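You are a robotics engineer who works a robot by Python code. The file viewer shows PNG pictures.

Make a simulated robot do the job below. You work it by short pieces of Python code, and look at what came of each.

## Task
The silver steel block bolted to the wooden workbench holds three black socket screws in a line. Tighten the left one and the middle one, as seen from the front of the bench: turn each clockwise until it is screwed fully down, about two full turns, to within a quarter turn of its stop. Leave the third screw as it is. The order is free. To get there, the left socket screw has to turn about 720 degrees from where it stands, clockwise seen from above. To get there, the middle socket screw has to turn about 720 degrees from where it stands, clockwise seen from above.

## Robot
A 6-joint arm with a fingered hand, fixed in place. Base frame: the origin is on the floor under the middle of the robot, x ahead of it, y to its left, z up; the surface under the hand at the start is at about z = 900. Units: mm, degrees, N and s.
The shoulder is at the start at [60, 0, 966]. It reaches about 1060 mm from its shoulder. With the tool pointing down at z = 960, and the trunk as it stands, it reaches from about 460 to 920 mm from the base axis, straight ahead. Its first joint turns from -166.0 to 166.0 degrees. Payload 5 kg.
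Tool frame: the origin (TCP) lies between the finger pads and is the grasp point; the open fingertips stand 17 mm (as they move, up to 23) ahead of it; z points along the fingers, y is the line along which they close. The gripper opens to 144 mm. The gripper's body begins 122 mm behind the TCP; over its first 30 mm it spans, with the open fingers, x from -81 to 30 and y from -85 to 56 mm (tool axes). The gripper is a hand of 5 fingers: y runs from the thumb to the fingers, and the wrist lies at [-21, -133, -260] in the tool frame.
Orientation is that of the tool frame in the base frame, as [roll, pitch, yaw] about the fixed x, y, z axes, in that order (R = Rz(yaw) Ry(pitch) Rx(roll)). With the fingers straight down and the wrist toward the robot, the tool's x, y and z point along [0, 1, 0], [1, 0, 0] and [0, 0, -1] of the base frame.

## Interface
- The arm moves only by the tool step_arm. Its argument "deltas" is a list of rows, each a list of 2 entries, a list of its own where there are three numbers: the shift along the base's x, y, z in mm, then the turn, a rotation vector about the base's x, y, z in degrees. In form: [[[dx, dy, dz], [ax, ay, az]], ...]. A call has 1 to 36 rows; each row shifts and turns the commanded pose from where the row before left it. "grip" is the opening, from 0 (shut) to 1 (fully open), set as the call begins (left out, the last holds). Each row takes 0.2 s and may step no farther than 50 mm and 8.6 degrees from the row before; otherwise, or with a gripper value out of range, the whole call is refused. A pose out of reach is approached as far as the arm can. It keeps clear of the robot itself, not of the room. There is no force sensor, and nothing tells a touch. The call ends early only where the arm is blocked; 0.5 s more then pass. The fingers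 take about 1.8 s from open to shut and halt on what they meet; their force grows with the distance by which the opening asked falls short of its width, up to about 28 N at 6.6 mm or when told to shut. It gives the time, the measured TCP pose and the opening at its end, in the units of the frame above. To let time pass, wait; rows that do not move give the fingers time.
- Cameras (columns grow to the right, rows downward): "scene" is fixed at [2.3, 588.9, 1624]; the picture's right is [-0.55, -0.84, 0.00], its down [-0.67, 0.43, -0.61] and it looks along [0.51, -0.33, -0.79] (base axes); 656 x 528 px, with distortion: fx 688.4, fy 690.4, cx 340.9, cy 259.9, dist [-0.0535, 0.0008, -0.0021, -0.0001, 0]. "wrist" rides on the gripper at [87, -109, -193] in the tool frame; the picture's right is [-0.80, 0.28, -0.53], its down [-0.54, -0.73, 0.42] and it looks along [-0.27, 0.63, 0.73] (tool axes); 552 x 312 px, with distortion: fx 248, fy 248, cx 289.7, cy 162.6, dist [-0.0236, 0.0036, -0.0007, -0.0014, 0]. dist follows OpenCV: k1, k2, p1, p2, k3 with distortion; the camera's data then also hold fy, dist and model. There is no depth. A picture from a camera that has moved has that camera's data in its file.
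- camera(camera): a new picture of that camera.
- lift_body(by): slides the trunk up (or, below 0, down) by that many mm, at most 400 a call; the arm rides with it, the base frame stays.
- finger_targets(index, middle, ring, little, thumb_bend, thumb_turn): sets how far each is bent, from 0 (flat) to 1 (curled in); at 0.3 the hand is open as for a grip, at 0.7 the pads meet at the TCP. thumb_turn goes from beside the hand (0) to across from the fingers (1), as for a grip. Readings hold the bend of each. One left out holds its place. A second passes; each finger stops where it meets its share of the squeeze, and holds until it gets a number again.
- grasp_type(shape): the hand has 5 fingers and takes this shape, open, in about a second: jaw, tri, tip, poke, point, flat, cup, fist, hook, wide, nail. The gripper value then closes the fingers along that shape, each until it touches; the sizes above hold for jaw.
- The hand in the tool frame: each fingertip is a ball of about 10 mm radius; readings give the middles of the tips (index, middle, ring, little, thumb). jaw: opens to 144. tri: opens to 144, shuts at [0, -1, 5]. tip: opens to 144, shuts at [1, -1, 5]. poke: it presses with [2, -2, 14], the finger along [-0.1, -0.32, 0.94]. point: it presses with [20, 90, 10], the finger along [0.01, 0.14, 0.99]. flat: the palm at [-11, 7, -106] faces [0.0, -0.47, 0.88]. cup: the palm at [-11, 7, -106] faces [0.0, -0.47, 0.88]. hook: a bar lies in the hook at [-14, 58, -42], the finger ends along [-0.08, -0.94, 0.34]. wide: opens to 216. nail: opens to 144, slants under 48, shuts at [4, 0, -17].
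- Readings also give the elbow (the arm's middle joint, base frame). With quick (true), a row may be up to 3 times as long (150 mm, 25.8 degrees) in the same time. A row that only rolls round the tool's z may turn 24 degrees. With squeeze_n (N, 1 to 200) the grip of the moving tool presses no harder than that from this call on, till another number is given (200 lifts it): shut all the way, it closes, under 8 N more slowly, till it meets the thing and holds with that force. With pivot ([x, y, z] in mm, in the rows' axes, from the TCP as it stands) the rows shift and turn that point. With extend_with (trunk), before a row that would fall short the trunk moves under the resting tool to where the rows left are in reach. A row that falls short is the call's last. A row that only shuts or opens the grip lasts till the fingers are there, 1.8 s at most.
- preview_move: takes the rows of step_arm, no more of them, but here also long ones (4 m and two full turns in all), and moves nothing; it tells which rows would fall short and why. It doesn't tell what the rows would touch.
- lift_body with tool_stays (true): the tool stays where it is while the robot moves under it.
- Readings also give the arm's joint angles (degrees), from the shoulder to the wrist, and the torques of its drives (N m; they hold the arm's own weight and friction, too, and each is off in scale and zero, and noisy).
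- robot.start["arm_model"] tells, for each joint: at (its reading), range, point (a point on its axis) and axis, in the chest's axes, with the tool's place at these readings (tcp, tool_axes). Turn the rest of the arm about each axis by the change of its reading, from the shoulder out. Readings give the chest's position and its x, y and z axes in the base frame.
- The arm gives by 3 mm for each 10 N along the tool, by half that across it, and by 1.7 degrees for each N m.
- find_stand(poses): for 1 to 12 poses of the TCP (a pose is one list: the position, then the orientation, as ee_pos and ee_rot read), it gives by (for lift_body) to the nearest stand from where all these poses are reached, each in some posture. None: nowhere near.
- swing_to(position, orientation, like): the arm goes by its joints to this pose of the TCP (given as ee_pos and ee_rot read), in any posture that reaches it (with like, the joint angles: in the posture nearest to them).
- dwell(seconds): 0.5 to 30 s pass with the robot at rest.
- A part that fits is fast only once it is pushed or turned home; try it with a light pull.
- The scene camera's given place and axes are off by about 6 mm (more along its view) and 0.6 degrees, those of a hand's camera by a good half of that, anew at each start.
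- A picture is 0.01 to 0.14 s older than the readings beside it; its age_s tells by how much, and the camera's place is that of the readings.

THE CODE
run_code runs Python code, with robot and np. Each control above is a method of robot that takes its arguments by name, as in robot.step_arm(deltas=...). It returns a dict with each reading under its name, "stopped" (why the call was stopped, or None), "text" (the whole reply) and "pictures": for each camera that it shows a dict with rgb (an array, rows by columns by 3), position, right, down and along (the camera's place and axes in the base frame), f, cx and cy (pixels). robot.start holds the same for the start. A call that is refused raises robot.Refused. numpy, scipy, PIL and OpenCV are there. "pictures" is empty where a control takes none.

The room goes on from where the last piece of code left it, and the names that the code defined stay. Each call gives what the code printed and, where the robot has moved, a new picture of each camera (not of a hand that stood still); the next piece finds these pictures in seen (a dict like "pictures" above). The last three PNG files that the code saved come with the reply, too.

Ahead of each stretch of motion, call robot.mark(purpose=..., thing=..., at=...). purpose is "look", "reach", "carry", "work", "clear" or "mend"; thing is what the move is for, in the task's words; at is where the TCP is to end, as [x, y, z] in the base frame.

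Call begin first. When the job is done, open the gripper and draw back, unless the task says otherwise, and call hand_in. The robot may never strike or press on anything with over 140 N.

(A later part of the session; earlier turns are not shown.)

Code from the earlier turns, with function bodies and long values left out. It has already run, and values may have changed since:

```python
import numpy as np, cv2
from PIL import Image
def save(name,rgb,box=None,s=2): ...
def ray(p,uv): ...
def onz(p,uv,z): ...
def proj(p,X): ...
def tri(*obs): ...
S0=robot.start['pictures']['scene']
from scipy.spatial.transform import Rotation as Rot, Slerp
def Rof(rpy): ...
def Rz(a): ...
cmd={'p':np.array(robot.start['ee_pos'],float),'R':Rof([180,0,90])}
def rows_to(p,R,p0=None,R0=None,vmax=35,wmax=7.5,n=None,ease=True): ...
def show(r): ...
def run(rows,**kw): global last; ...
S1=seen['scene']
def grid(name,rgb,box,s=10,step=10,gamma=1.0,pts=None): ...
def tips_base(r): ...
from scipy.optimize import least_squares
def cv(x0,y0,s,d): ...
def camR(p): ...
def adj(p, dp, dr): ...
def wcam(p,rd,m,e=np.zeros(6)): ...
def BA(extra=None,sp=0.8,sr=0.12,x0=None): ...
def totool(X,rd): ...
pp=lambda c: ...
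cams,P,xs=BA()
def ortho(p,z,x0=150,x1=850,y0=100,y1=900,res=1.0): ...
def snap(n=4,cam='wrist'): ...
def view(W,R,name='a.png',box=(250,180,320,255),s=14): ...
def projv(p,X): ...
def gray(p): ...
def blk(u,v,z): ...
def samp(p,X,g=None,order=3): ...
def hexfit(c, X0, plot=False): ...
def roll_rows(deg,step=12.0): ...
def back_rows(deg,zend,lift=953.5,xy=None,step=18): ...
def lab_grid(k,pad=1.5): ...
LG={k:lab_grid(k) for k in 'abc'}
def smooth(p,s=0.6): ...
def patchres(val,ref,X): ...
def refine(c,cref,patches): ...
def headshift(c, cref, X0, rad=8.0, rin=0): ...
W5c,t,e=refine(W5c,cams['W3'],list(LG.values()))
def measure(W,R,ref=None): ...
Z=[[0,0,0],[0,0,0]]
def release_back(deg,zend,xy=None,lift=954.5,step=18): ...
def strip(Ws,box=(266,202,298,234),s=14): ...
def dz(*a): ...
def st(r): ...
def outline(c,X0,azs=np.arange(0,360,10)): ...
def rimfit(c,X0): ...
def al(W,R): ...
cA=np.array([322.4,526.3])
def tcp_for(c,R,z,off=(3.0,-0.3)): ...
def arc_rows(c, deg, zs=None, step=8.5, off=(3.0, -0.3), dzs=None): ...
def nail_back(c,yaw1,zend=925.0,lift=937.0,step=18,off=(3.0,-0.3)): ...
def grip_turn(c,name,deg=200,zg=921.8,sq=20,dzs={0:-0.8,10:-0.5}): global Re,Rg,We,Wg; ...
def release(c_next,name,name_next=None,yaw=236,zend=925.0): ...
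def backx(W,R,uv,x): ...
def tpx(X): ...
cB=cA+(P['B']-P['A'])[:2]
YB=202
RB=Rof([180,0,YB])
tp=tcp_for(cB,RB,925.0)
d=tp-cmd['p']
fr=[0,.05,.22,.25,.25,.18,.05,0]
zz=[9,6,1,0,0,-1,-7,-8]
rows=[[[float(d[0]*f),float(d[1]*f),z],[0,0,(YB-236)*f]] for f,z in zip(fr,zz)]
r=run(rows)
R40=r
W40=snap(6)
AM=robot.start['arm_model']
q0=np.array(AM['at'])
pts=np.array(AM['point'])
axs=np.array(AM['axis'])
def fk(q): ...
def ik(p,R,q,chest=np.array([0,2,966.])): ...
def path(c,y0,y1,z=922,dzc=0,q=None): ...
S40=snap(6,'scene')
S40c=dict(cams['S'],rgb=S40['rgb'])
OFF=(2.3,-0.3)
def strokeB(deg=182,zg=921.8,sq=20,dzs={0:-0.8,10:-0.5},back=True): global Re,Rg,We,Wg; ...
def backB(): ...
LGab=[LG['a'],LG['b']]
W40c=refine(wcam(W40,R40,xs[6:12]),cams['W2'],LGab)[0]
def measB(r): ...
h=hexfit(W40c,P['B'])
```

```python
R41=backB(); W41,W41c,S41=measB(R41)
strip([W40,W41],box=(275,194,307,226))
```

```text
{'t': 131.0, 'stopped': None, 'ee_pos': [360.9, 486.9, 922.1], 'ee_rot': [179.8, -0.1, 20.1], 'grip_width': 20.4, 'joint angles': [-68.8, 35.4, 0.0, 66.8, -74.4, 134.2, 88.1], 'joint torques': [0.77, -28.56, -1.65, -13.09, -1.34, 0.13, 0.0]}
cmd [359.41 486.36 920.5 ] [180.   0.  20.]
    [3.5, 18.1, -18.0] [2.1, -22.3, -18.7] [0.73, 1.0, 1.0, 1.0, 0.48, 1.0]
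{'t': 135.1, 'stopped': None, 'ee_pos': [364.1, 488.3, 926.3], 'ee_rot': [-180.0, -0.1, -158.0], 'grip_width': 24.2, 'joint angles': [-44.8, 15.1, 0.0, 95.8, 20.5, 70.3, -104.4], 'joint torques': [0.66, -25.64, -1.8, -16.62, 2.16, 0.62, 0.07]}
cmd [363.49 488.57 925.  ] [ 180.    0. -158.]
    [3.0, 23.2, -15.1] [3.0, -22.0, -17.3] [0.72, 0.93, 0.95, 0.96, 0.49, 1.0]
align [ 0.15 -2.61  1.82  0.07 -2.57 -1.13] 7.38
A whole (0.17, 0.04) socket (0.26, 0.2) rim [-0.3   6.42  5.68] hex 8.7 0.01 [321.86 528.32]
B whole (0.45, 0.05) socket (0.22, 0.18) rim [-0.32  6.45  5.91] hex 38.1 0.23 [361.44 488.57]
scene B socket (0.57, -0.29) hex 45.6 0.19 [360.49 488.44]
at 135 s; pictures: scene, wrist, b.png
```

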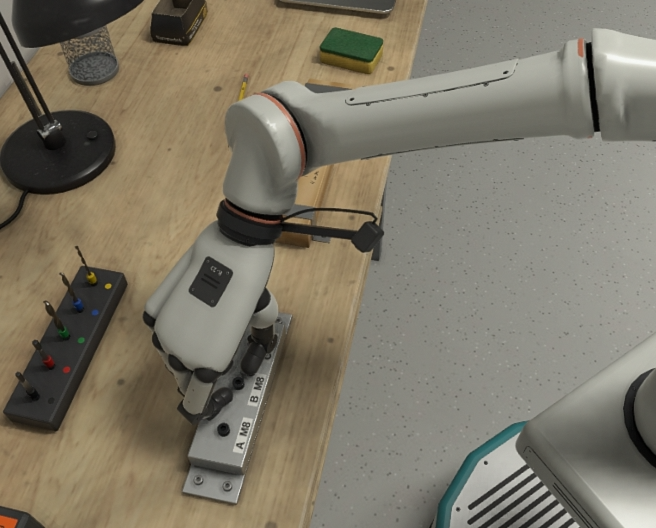

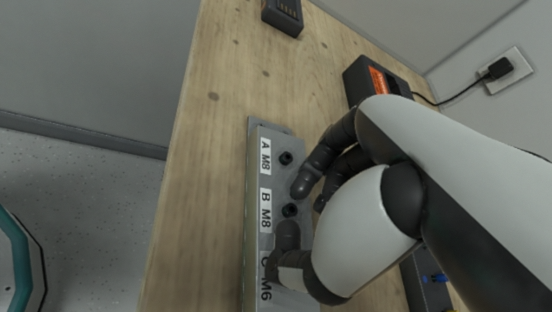

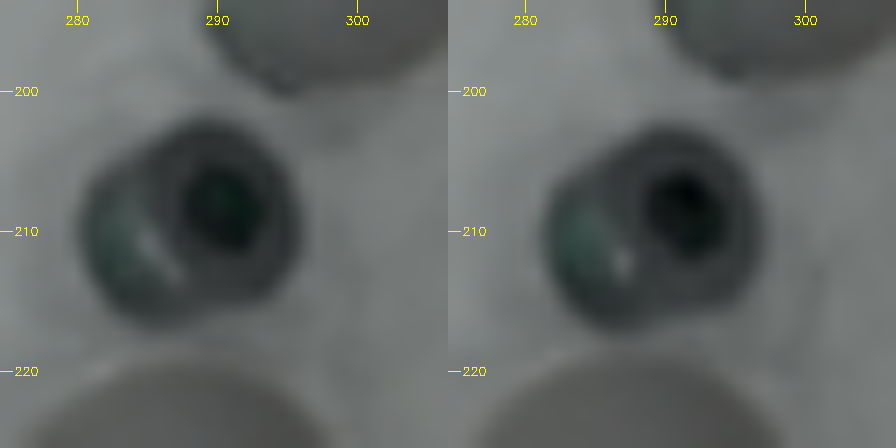

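```python
c0=wcam(W40,R40,xs[6:12]); g=smooth(c0); gr=smooth(W5c); refs=[(X,samp(W5c,X,gr)) for X in LGab]
s=least_squares(lambda t:np.concatenate([patchres(samp(adj(c0,t,np.zeros(3)),X,g),ref,X)/6 for X,ref in refs]+[t/1.5]),np.zeros(3),jac='3-point')
W40c=adj(c0,s.x,np.zeros(3)); print(s.x,'B0',rimfit(W40c,P['B']),hexfit(W40c,P['B']))
c,t,e=refine(wcam(W41,R41,xs[6:12]),W40c,LGab); print(t,e,headshift(c,W40c,P['B']),headshift(c,W40c,P['B'],4.6),rimfit(c,P['B']),hexfit(c,P['B']))
strokeB(); R42=backB(); W42,W42c,S42=measB(R42)
assert Re['stopped'] is None and Re['grip_width']>3
strokeB(); R43=backB(); W43,W43c,S43=measB(R43)
strip([W40,W41,W42,W43],box=(278,197,304,223),s=13)
```

```text
[-0.06  0.82  1.11] B0 [0.59 6.21 6.24] {'ang': np.float64(9.7), 'contrast': np.float64(0.2), 'xy': array([361.13, 488.29]), 'size': np.float64(2.92), 'blur': np.float64(0.53)}
[ 0.38 -1.09 -0.61 -0.15 -0.48 -0.25] 7.025926303899023 (0.28, 0.13) (0.19, 0.19) [0.97 6.24 6.53] {'ang': np.float64(38.3), 'contrast': np.float64(0.29), 'xy': array([361.1 , 487.91]), 'size': np.float64(2.89), 'blur': np.float64(0.56)}
{'t': 135.7, 'stopped': None, 'ee_pos': [365.9, 489.9, 924.4], 'ee_rot': [180.0, -0.1, -158.1], 'grip_width': 24.6, 'joint angles': [-44.8, 15.2, 0.0, 96.0, 20.9, 70.0, -104.6], 'joint torques': [0.6, -23.92, -1.54, -14.37, 1.73, 0.47, 0.06]}
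cmd [363.49 488.57 921.8 ] [ 180.    0. -158.]
{'t': 137.4, 'stopped': None, 'ee_pos': [363.8, 488.8, 922.4], 'ee_rot': [180.0, -0.2, -158.1], 'grip_width': 8.1, 'joint angles': [-44.8, 15.3, 0.0, 96.0, 20.9, 70.0, -104.5], 'joint torques': [1.09, -24.14, -1.52, -14.69, 1.26, 0.24, 0.02]}
cmd [363.49 488.57 921.8 ] [ 180.    0. -158.]
    [5.1, 12.8, -16.5] [3.6, -14.5, -18.7] [0.74, 0.97, 0.99, 1.0, 0.54, 1.0]
{'t': 142.7, 'stopped': None, 'ee_pos': [363.8, 488.0, 921.0], 'ee_rot': [179.9, -0.5, 20.4], 'grip_width': 5.8, 'joint angles': [-68.9, 35.3, 0.0, 66.8, -74.3, 133.6, 88.5], 'joint torques': [-0.39, -27.5, -1.66, -11.08, 0.08, 1.4, -0.28]}
cmd [359.41 486.36 920.5 ] [180.   0.  20.]
    [4.6, 9.9, -17.6] [5.4, -13.6, -18.2] [0.75, 0.96, 0.98, 0.99, 0.54, 1.0]
{'t': 144.2, 'stopped': None, 'ee_pos': [360.8, 487.5, 923.4], 'ee_rot': [179.9, -0.3, 20.3], 'grip_width': 24.3, 'joint angles': [-68.9, 35.4, 0.0, 66.5, -74.5, 134.3, 87.9], 'joint torques': [0.84, -26.39, -1.85, -11.9, -0.92, 0.2, -0.04]}
cmd [359.41 486.36 920.5 ] [180.   0.  20.]
    [4.0, 22.1, -16.6] [2.2, -24.0, -18.1] [0.72, 0.93, 0.95, 0.96, 0.48, 1.0]
{'t': 148.0, 'stopped': None, 'ee_pos': [364.8, 490.4, 924.3], 'ee_rot': [-179.9, 0.1, -157.8], 'grip_width': 23.2, 'joint angles': [-45.0, 15.4, 0.0, 95.5, 20.4, 70.2, -104.4], 'joint torques': [1.37, -24.87, -1.92, -15.06, 1.73, 0.32, 0.09]}
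cmd [363.49 488.57 925.  ] [ 180.    0. -158.]
    [4.0, 21.4, -16.3] [2.2, -23.1, -17.3] [0.72, 0.93, 0.95, 0.96, 0.49, 1.0]
align [-0.3   0.71 -0.71 -0.05 -0.43 -0.17] 5.58
A whole (-0.04, 0.09) socket (0.22, 0.17) rim [0.77 6.16 6.29] hex 0.3 0.11 [322.01 527.1 ]
B whole (0.76, 0.07) socket (0.59, 0.18) rim [1.5 6.1 6.9] hex 47.9 0.18 [360.91 487.6 ]
scene B socket (0.94, -0.24) hex 54.0 0.18 [360.32 488.42]
{'t': 148.6, 'stopped': None, 'ee_pos': [365.1, 491.3, 923.6], 'ee_rot': [-179.9, -0.1, -158.0], 'grip_width': 23.8, 'joint angles': [-44.9, 15.5, 0.0, 95.6, 20.7, 70.1, -104.5], 'joint torques': [1.62, -22.44, -1.79, -13.82, 1.0, -0.22, -0.07]}
cmd [363.49 488.57 921.8 ] [ 180.    0. -158.]
{'t': 149.3, 'stopped': None, 'ee_pos': [365.2, 491.3, 923.8], 'ee_rot': [-179.9, -0.1, -158.1], 'grip_width': 12.3, 'joint angles': [-44.9, 15.5, 0.0, 95.6, 20.7, 70.0, -104.3], 'joint torques': [1.64, -22.5, -1.88, -13.78, 0.87, -0.31, -0.08]}
cmd [363.49 488.57 921.8 ] [ 180.    0. -158.]
    [4.0, 15.0, -15.8] [4.3, -17.4, -17.0] [0.74, 0.93, 0.95, 0.96, 0.53, 1.0]
{'t': 154.5, 'stopped': None, 'ee_pos': [357.8, 485.5, 922.3], 'ee_rot': [179.8, -0.1, 20.1], 'grip_width': 7.8, 'joint angles': [-69.0, 35.2, 0.0, 67.1, -74.4, 134.3, 88.3], 'joint torques': [0.88, -28.04, -1.7, -15.71, -1.93, -2.32, 0.39]}
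cmd [359.41 486.36 920.5 ] [180.   0.  20.]
    [4.2, 12.6, -16.8] [-2.2, -14.4, -19.0] [0.74, 1.0, 1.0, 1.0, 0.53, 1.0]
{'t': 155.8, 'stopped': None, 'ee_pos': [360.3, 488.0, 922.3], 'ee_rot': [179.9, 0.0, 20.3], 'grip_width': 18.9, 'joint angles': [-68.9, 35.6, 0.0, 66.6, -74.4, 134.3, 87.7], 'joint torques': [0.96, -28.66, -2.03, -12.75, -1.2, 0.05, -0.01]}
cmd [359.41 486.36 920.5 ] [180.   0.  20.]
    [4.5, 17.9, -17.8] [-2.1, -19.8, -19.4] [0.73, 1.0, 1.0, 1.0, 0.48, 1.0]
{'t': 159.8, 'stopped': None, 'ee_pos': [364.8, 489.1, 926.4], 'ee_rot': [180.0, 0.0, -157.9], 'grip_width': 23.9, 'joint angles': [-44.8, 15.0, 0.0, 96.0, 20.7, 70.1, -104.7], 'joint torques': [0.35, -26.27, -1.88, -16.48, 2.19, 0.53, 0.19]}
cmd [363.49 488.57 925.  ] [ 180.    0. -158.]
    [2.1, 22.8, -16.4] [3.2, -21.9, -17.2] [0.72, 0.93, 0.95, 0.96, 0.49, 1.0]
align [-0.75 -1.43  1.27 -0.17 -0.89 -0.29] 7.17
A whole (-0.11, 0.06) socket (0.06, 0.29) rim [0.67 6.19 6.35] hex 10.6 0.05 [321.93 527.34]
B whole (1.06, 0.03) socket (0.83, -0.2) rim [1.88 5.96 7.13] hex 17.4 0.04 [360.66 487.52]
scene B socket (1.43, 0.05) hex 16.6 0.21 [360.14 488.59]
at 160 s; pictures: scene, wrist, c.png, b.png
```

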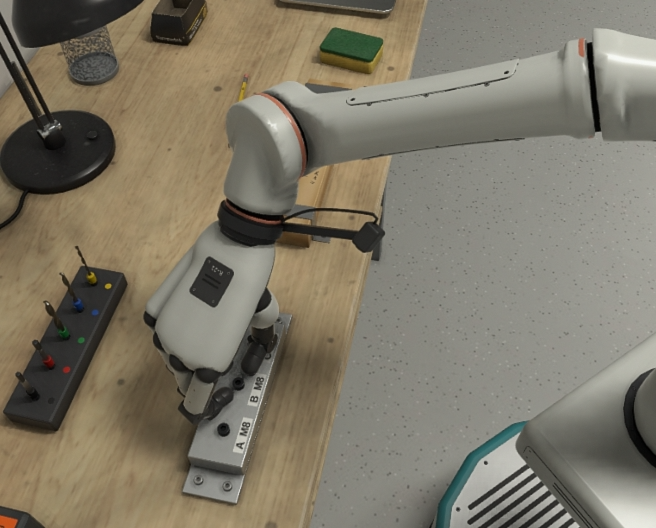

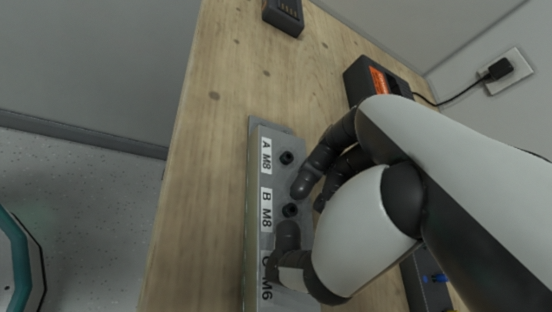

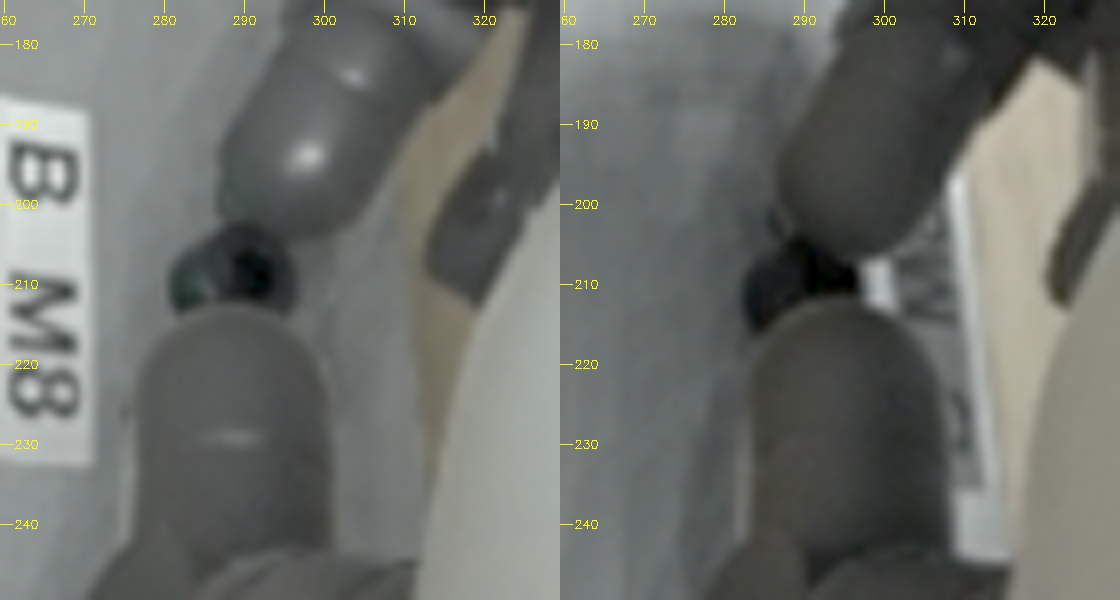

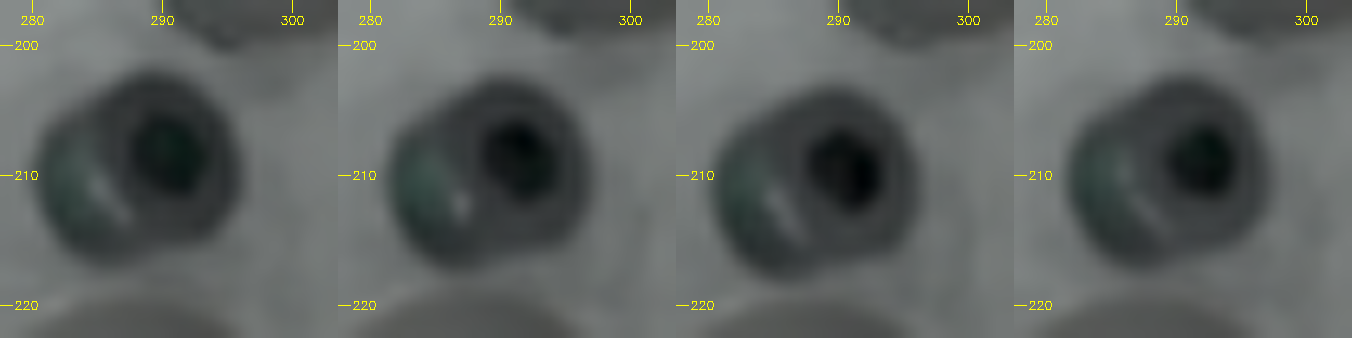

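```python
strokeB(); R44=backB(); W44,W44c,S44=measB(R44)
strip([W40,W42,W43,W44],box=(278,197,304,223),s=13)
```

```text
{'t': 160.4, 'stopped': None, 'ee_pos': [365.2, 489.4, 923.4], 'ee_rot': [179.9, 0.0, -158.0], 'grip_width': 24.4, 'joint angles': [-44.8, 15.3, 0.0, 96.0, 20.9, 69.9, -104.7], 'joint torques': [0.41, -23.83, -1.88, -14.79, 1.84, 0.27, 0.03]}
cmd [363.49 488.57 921.8 ] [ 180.    0. -158.]
{'t': 162.1, 'stopped': None, 'ee_pos': [363.6, 489.7, 923.1], 'ee_rot': [179.9, 0.0, -158.0], 'grip_width': 6.8, 'joint angles': [-44.9, 15.3, 0.0, 96.0, 20.9, 69.8, -104.6], 'joint torques': [1.66, -23.4, -2.04, -14.51, 1.13, 0.21, 0.02]}
cmd [363.49 488.57 921.8 ] [ 180.    0. -158.]
    [5.4, 13.7, -15.3] [3.8, -15.5, -17.8] [0.74, 0.97, 0.99, 1.0, 0.53, 1.0]
{'t': 167.4, 'stopped': None, 'ee_pos': [358.1, 486.5, 924.1], 'ee_rot': [179.9, -0.1, 20.1], 'grip_width': 5.2, 'joint angles': [-69.0, 35.2, 0.0, 66.9, -74.4, 134.3, 88.1], 'joint torques': [1.09, -27.43, -1.73, -15.03, -1.7, -1.69, 0.31]}
cmd [359.41 486.36 920.5 ] [180.   0.  20.]
    [5.7, 12.1, -15.6] [-0.4, -14.5, -17.8] [0.74, 1.0, 1.0, 1.0, 0.53, 1.0]
{'t': 168.9, 'stopped': None, 'ee_pos': [360.1, 488.4, 923.0], 'ee_rot': [179.9, 0.0, 20.3], 'grip_width': 22.5, 'joint angles': [-68.9, 35.6, 0.0, 66.2, -74.7, 134.7, 87.4], 'joint torques': [1.52, -28.11, -1.59, -12.12, -1.24, -0.01, 0.08]}
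cmd [359.41 486.36 920.5 ] [180.   0.  20.]
    [5.0, 21.0, -17.3] [4.1, -21.5, -17.8] [0.72, 0.93, 0.95, 0.97, 0.5, 1.0]
{'t': 173.0, 'stopped': None, 'ee_pos': [366.1, 487.5, 924.7], 'ee_rot': [-179.9, 0.1, -157.8], 'grip_width': 22.2, 'joint angles': [-44.7, 15.2, 0.0, 95.9, 20.7, 70.2, -105.0], 'joint torques': [0.4, -25.38, -1.63, -16.87, 2.17, 0.62, 0.17]}
cmd [363.49 488.57 925.  ] [ 180.    0. -158.]
    [4.3, 21.9, -15.6] [3.1, -23.3, -17.3] [0.72, 0.93, 0.95, 0.96, 0.48, 1.0]
align [ 0.07 -1.01  0.41  0.02 -0.19 -0.07] 4.84
A whole (0.04, 0.11) socket (-0.06, 0.22) rim [0.95 6.11 6.39] hex 52.8 0.01 [321.77 526.01]
B whole (2.02, -0.07) socket (1.58, 0.05) rim [2.63 5.67 7.75] hex 50.2 0.23 [360.75 486.77]
scene B socket (1.97, -0.11) hex 39.8 0.23 [359.8  488.72]
at 173 s; pictures: scene, wrist, c.png, b.png
```

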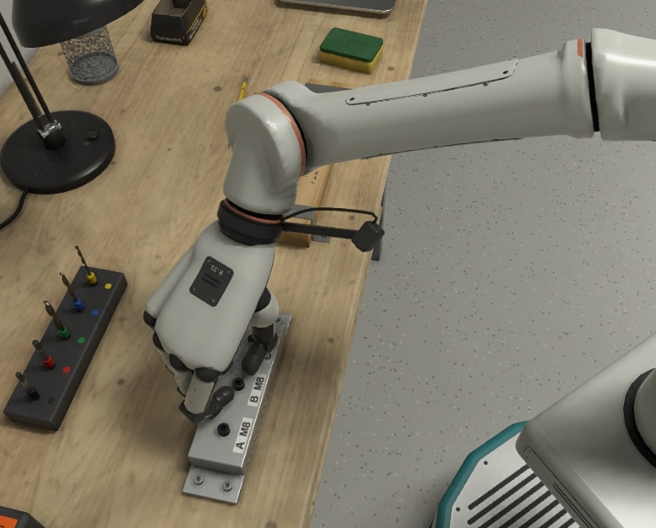

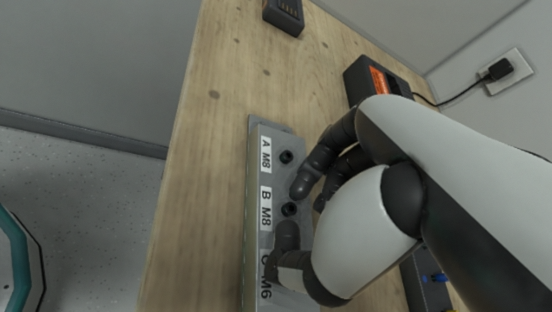

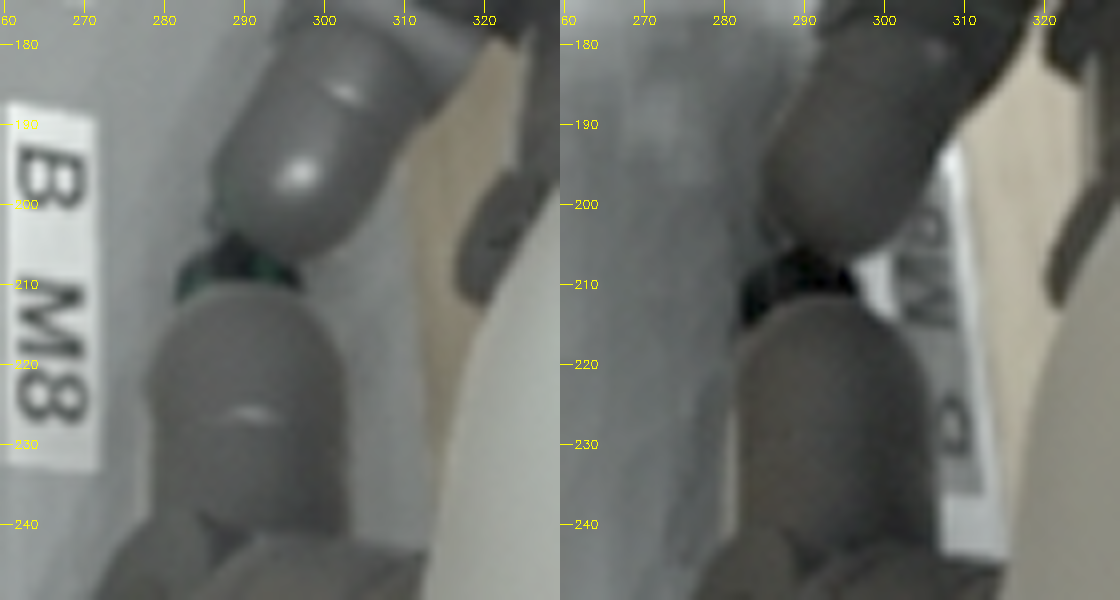

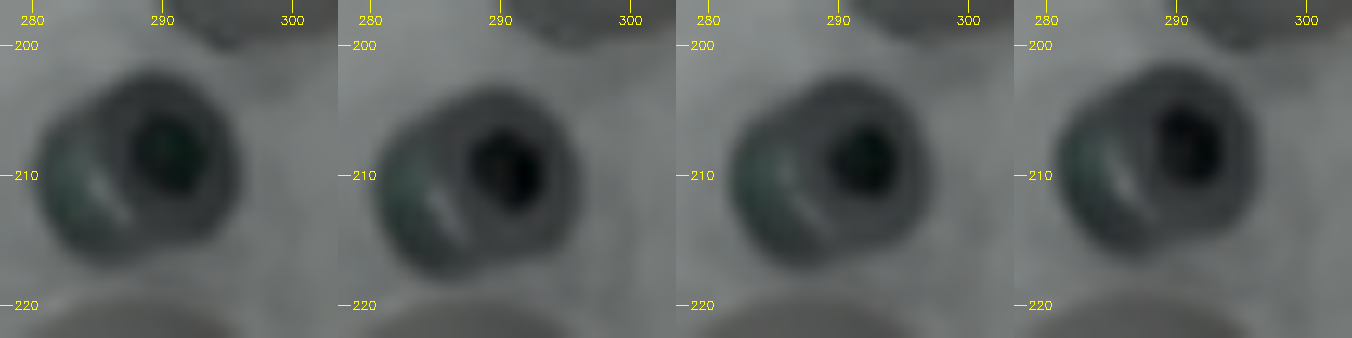

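```python
strokeB(sq=21)
```

```text
{'t': 173.5, 'stopped': None, 'ee_pos': [365.0, 489.9, 924.3], 'ee_rot': [180.0, 0.1, -157.8], 'grip_width': 22.9, 'joint angles': [-44.8, 15.3, 0.0, 96.0, 20.9, 69.9, -104.9], 'joint torques': [0.92, -23.83, -1.62, -14.55, 1.86, 0.41, 0.03]}
cmd [363.49 488.57 921.8 ] [ 180.    0. -158.]
{'t': 174.8, 'stopped': None, 'ee_pos': [364.7, 490.4, 924.1], 'ee_rot': [-179.9, 0.1, -157.8], 'grip_width': 9.5, 'joint angles': [-44.9, 15.3, 0.0, 96.0, 20.9, 69.9, -104.8], 'joint torques': [0.9, -23.59, -1.94, -15.18, 1.33, 0.58, 0.14]}
cmd [363.49 488.57 921.8 ] [ 180.    0. -158.]
    [4.4, 13.4, -16.5] [3.4, -13.6, -19.2] [0.74, 0.95, 0.97, 0.98, 0.53, 1.0]
{'t': 180.0, 'stopped': None, 'ee_pos': [357.9, 486.3, 922.5], 'ee_rot': [179.7, 0.0, 20.2], 'grip_width': 8.1, 'joint angles': [-69.1, 35.3, 0.0, 66.9, -74.4, 134.4, 88.1], 'joint torques': [3.52, -28.16, -1.81, -14.96, -3.07, -2.59, 0.57]}
cmd [359.41 486.36 920.5 ] [180.   0.  20.]
    [4.4, 13.4, -16.5] [2.1, -13.7, -19.1] [0.74, 1.0, 1.0, 1.0, 0.53, 1.0]
at 180 s; pictures: scene, wrist, c.png
```

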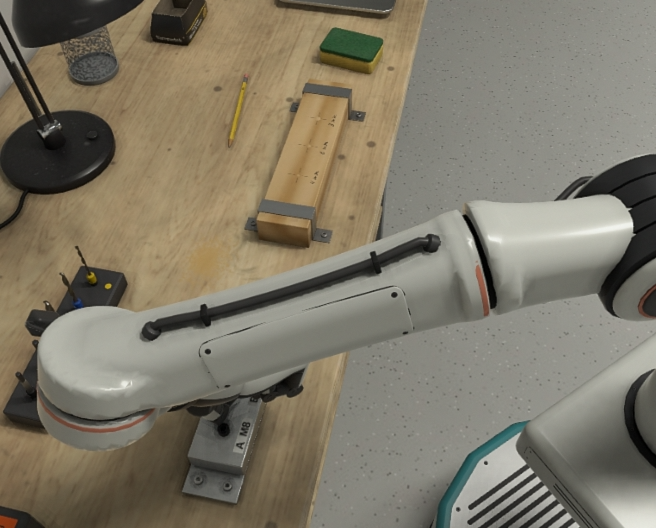

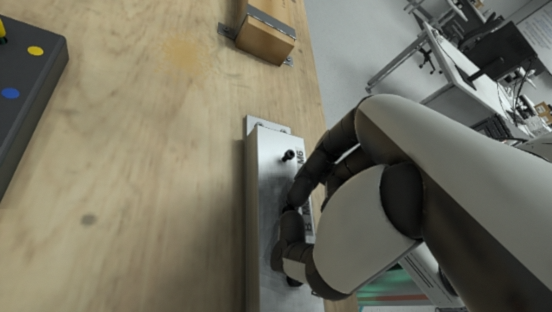

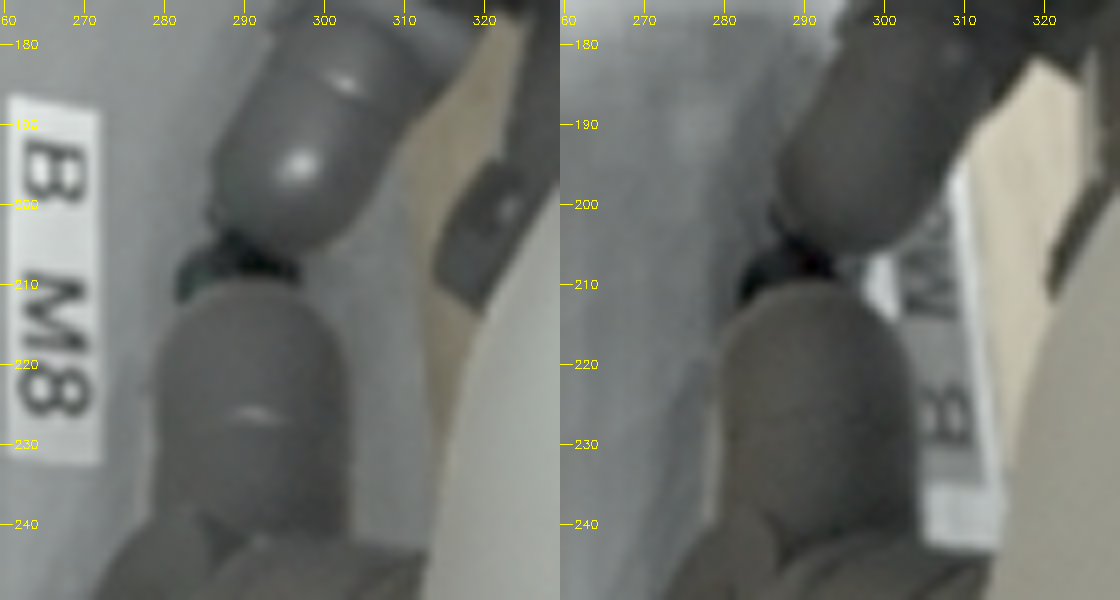

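```python
R45=backB(); W45,W45c,S45=measB(R45)
strip([W40,W43,W44,W45],box=(278,197,304,223),s=13)
```

```text
{'t': 181.3, 'stopped': None, 'ee_pos': [361.6, 487.9, 923.8], 'ee_rot': [179.7, 0.0, 20.4], 'grip_width': 20.1, 'joint angles': [-68.8, 35.7, 0.0, 66.4, -74.8, 134.5, 87.5], 'joint torques': [0.77, -28.15, -1.59, -12.84, -1.18, 0.06, 0.0]}
cmd [359.41 486.36 920.5 ] [180.   0.  20.]
    [3.6, 19.7, -18.2] [1.9, -19.4, -18.9] [0.73, 1.0, 1.0, 1.0, 0.49, 1.0]
{'t': 185.2, 'stopped': None, 'ee_pos': [365.1, 489.9, 926.7], 'ee_rot': [-179.8, -0.1, -158.0], 'grip_width': 24.3, 'joint angles': [-44.9, 15.3, 0.0, 95.6, 20.4, 70.3, -104.2], 'joint torques': [0.93, -25.04, -1.65, -16.55, 2.32, 0.46, 0.15]}
cmd [363.49 488.57 925.  ] [ 180.    0. -158.]
    [3.0, 23.2, -16.5] [2.6, -23.3, -18.2] [0.72, 0.93, 0.95, 0.96, 0.49, 1.0]
align [ 0.38  0.31 -0.26 -0.28 -0.06 -0.12] 4.79
A whole (0.08, 0.01) socket (0.33, 0.01) rim [0.98 6.16 6.42] hex 10.2 0.1 [322.22 527.1 ]
B whole (2.33, 0.09) socket (2.17, 0.02) rim [3.09 5.67 8.15] hex 29.2 0.17 [360.67 486.42]
scene B socket (2.22, -0.05) hex 31.8 0.2 [359.63 488.81]
at 185 s; pictures: scene, wrist, b.png
```

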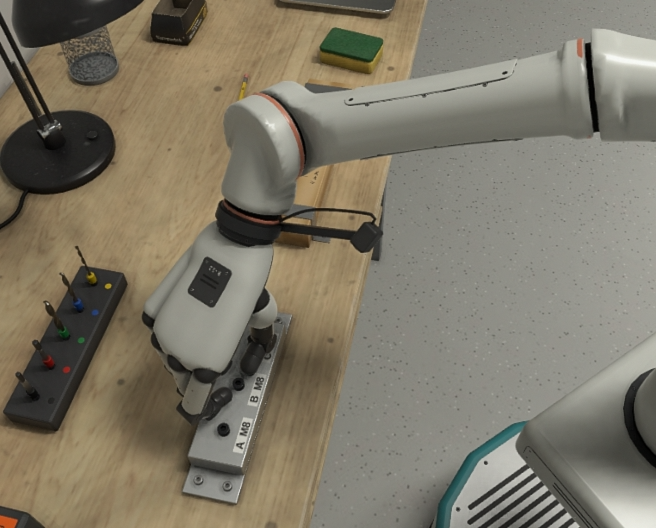

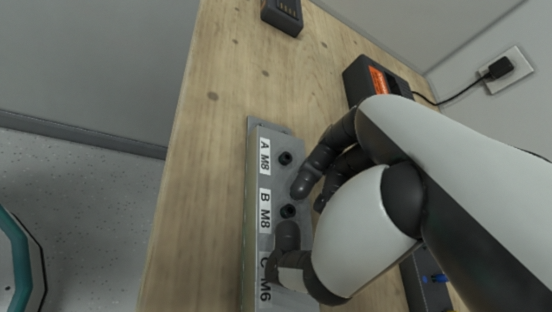

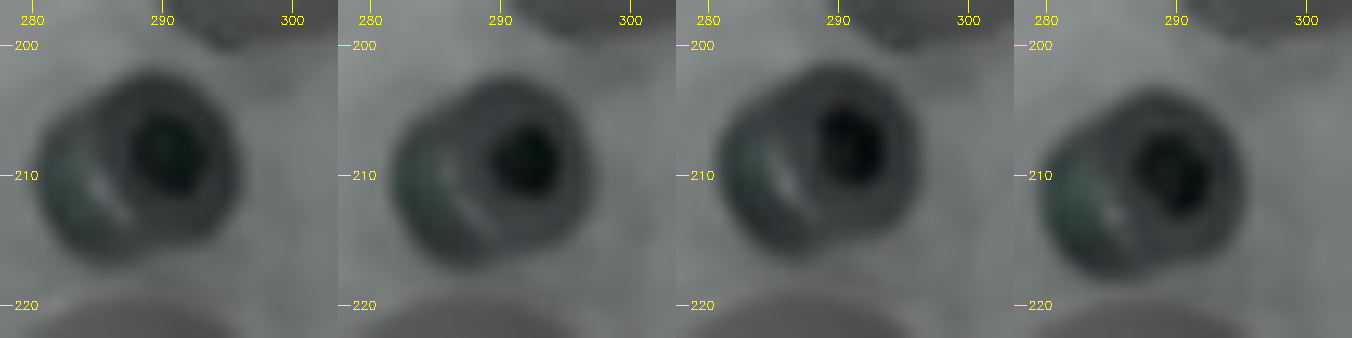

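```python
strokeB(deg=120,sq=22,dzs={0:-0.8})
```

```text
{'t': 185.9, 'stopped': None, 'ee_pos': [365.4, 489.8, 924.6], 'ee_rot': [-180.0, -0.1, -158.3], 'grip_width': 24.9, 'joint angles': [-44.9, 15.5, 0.0, 95.7, 20.7, 70.0, -104.2], 'joint torques': [-0.01, -23.15, -1.67, -15.63, 1.8, 0.22, 0.08]}
cmd [363.49 488.57 921.8 ] [ 180.    0. -158.]
{'t': 187.2, 'stopped': None, 'ee_pos': [364.6, 489.7, 923.6], 'ee_rot': [-180.0, -0.1, -157.7], 'grip_width': 7.8, 'joint angles': [-44.9, 15.6, 0.0, 95.6, 20.7, 70.4, -104.8], 'joint torques': [1.16, -23.9, -1.82, -14.9, 1.54, 0.26, 0.03]}
cmd [363.49 488.57 921.8 ] [ 180.    0. -158.]
    [5.1, 13.6, -17.0] [2.9, -14.8, -18.3] [0.74, 0.94, 0.96, 0.97, 0.54, 1.0]
{'t': 191.1, 'stopped': None, 'ee_pos': [361.8, 485.2, 924.2], 'ee_rot': [-180.0, -0.2, 82.4], 'grip_width': 6.4, 'joint angles': [-70.8, 12.3, 0.0, 100.0, -62.1, 77.1, 73.4], 'joint torques': [-0.31, -19.16, -1.47, -15.6, -1.2, -1.84, 0.41]}
cmd [361.44 485.11 921.  ] [180.   0.  82.]
    [6.7, 12.0, -16.2] [3.7, -15.7, -18.1] [0.74, 1.0, 1.0, 1.0, 0.53, 1.0]
at 191 s; pictures: scene, wrist, c.png
```

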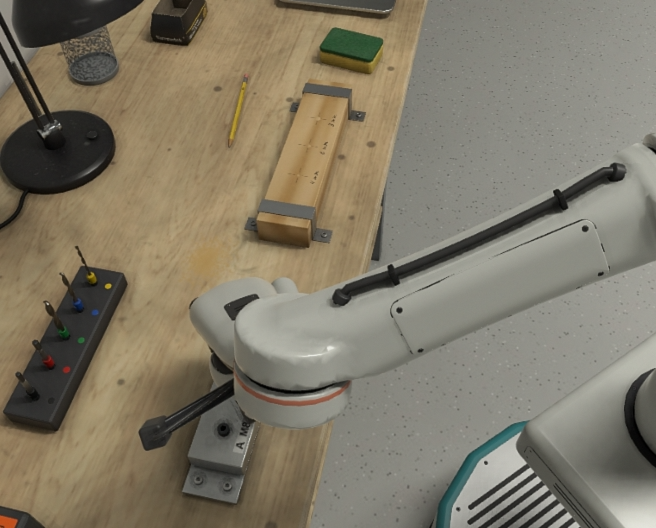

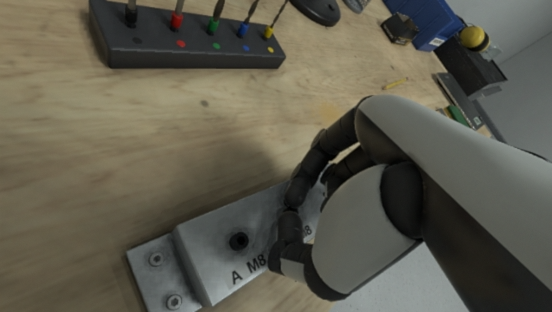

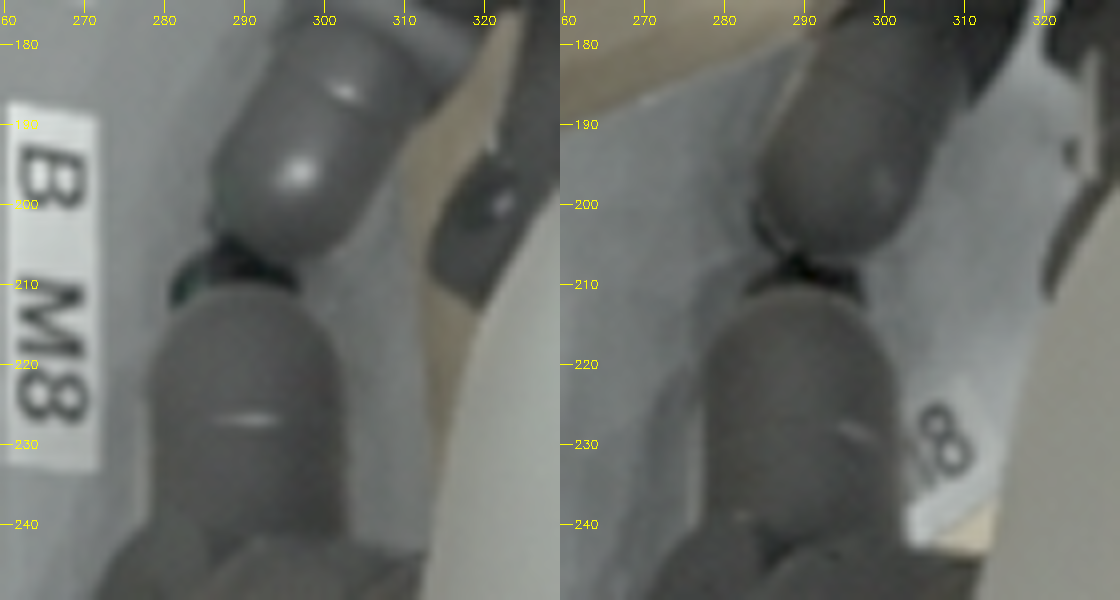

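```python
tp=np.array([425,385,1080.]); tR=Rof([180,0,110])
robot.mark(purpose='clear',thing='middle socket screw',at=tp.tolist())
r=run([Z],grip=19/144); st(r)
d=tp-cmd['p']; fz=[.09,.17,.2,.19,.16,.12,.07]; fx=[0,.04,.15,.24,.26,.21,.10]
rows=[[[float(d[0]*b),float(d[1]*b),float(d[2]*a)],[0,0,28*b]] for a,b in zip(fz,fx)]+[Z,Z]
rows[-2]=[[0,0,1.0],[0,0,0]]; rows=rows[:-1]
r=run(rows,grip=1.0,squeeze_n=200); st(r)
SF=snap(10,'scene'); SFc=dict(cams['S'],rgb=SF['rgb'])
S00=dict(cams['S'],rgb=(np.asarray(S0['rgb'],float)+np.asarray(S1['rgb'],float))/2)
for k in 'ABC':
    print(k,'whole',headshift(SFc,cams['S'],P[k]),'socket',headshift(SFc,cams['S'],P[k],4.6),'rim now',rimfit(SFc,P[k]),'was',rimfit(cams['S'],P[k]))
    for nm,c,dzz in (('was',cams['S'],0),('now',SFc,0 if k=='C' else -2.5)): print('  ',nm,hexfit(c,P[k]+[0,0,dzz]))
Image.fromarray(np.hstack([grid(None,w['rgb'],(200,320,280,450),8,gamma=0.6) for w in (S0,SF)])).save('a.png')
df=np.abs(gray(SF)-gray(S0)*gray(SF).mean()/gray(S0).mean()); Image.fromarray(np.clip(df*5,0,255).astype(np.uint8)).save('b.png')
```

```text
{'t': 192.6, 'stopped': None, 'ee_pos': [361.4, 488.4, 922.9], 'ee_rot': [179.9, -0.3, 82.1], 'grip_width': 23.4, 'joint angles': [-71.0, 12.6, 0.0, 99.5, -62.3, 77.5, 73.6], 'joint torques': [1.55, -20.57, -1.69, -13.25, -1.68, -0.08, -0.09]}
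cmd [361.44 485.11 921.  ] [180.   0.  82.]
    [4.4, 21.1, -16.8] [3.1, -23.8, -18.1] [0.72, 0.93, 0.96, 0.96, 0.48, 1.0]
{'t': 194.7, 'stopped': None, 'ee_pos': [426.8, 386.3, 1082.0], 'ee_rot': [-179.8, -0.1, 110.1], 'grip_width': 139.3, 'joint angles': [-52.0, -7.4, 0.0, 99.9, -40.4, 67.0, 20.6], 'joint torques': [1.15, -16.34, -2.03, -18.8, -1.27, -1.69, 0.12]}
cmd [ 425.  385. 1081.] [180.   0. 110.]
    [0.1, 81.9, 4.2] [1.1, -83.4, 3.7] [0.3, 0.93, 0.95, 0.96, 0.32, 0.97]
A whole (2.46, -0.02) socket (2.56, 0.1) rim now [2.98 6.12 8.49] was [0.36 6.37 6.45]
   was {'ang': np.float64(10.5), 'contrast': np.float64(0.31), 'xy': array([321.98, 527.28]), 'size': np.float64(2.92), 'blur': np.float64(0.43)}
   now {'ang': np.float64(13.6), 'contrast': np.float64(0.51), 'xy': array([322.09, 527.29]), 'size': np.float64(2.88), 'blur': np.float64(0.34)}
B whole (2.62, 0.06) socket (3.08, -0.1) rim now [3.29 5.93 8.94] was [0.55 6.33 6.67]
   was {'ang': np.float64(11.1), 'contrast': np.float64(0.11), 'xy': array([360.88, 488.41]), 'size': np.float64(2.93), 'blur': np.float64(0.4)}
   now {'ang': np.float64(15.3), 'contrast': np.float64(0.2), 'xy': array([361.05, 488.27]), 'size': np.float64(2.86), 'blur': np.float64(0.38)}
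C whole (-0.09, -0.02) socket (-0.19, 0.13) rim now [3.05 4.87 4.46] was [3.05 4.89 4.5 ]
   was {'ang': np.float64(13.6), 'contrast': np.float64(0.0), 'xy': array([399.58, 448.9 ]), 'size': np.float64(4.61), 'blur': np.float64(1.19)}
   now {'ang': np.float64(22.4), 'contrast': np.float64(0.15), 'xy': array([399.73, 448.86]), 'size': np.float64(4.37), 'blur': np.float64(1.0)}
at 195 s; pictures: scene, wrist, a.png, b.png
```

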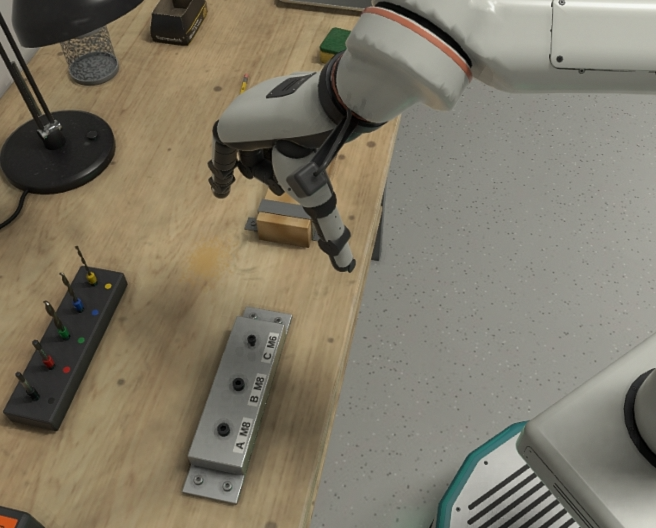

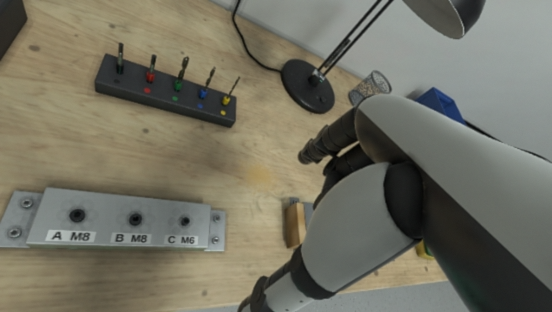

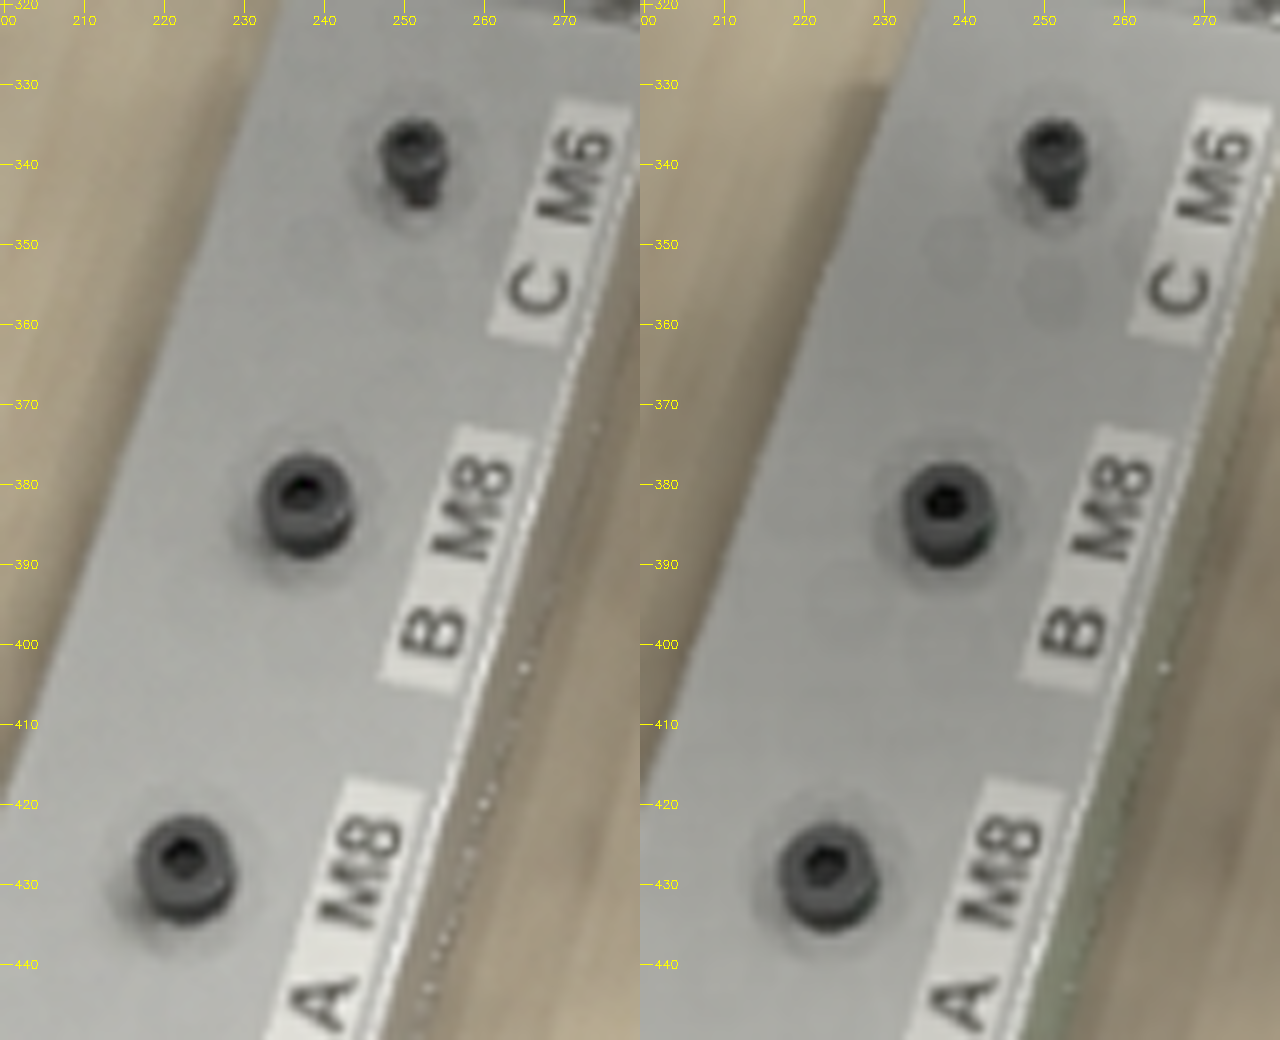

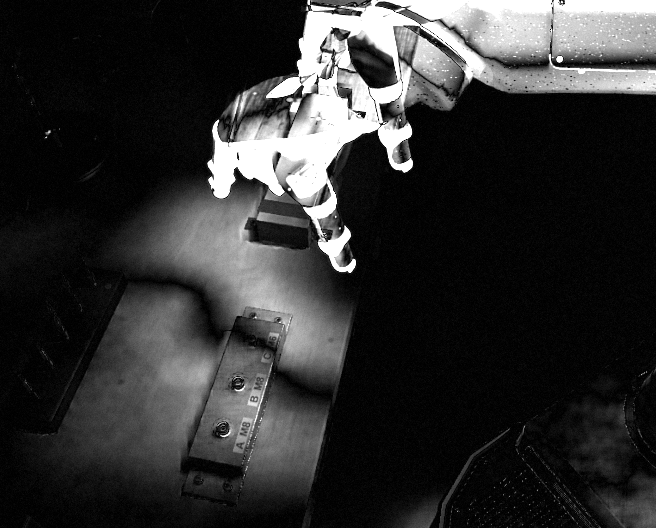

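Request:
hand_in()

```text
Handed in.
```

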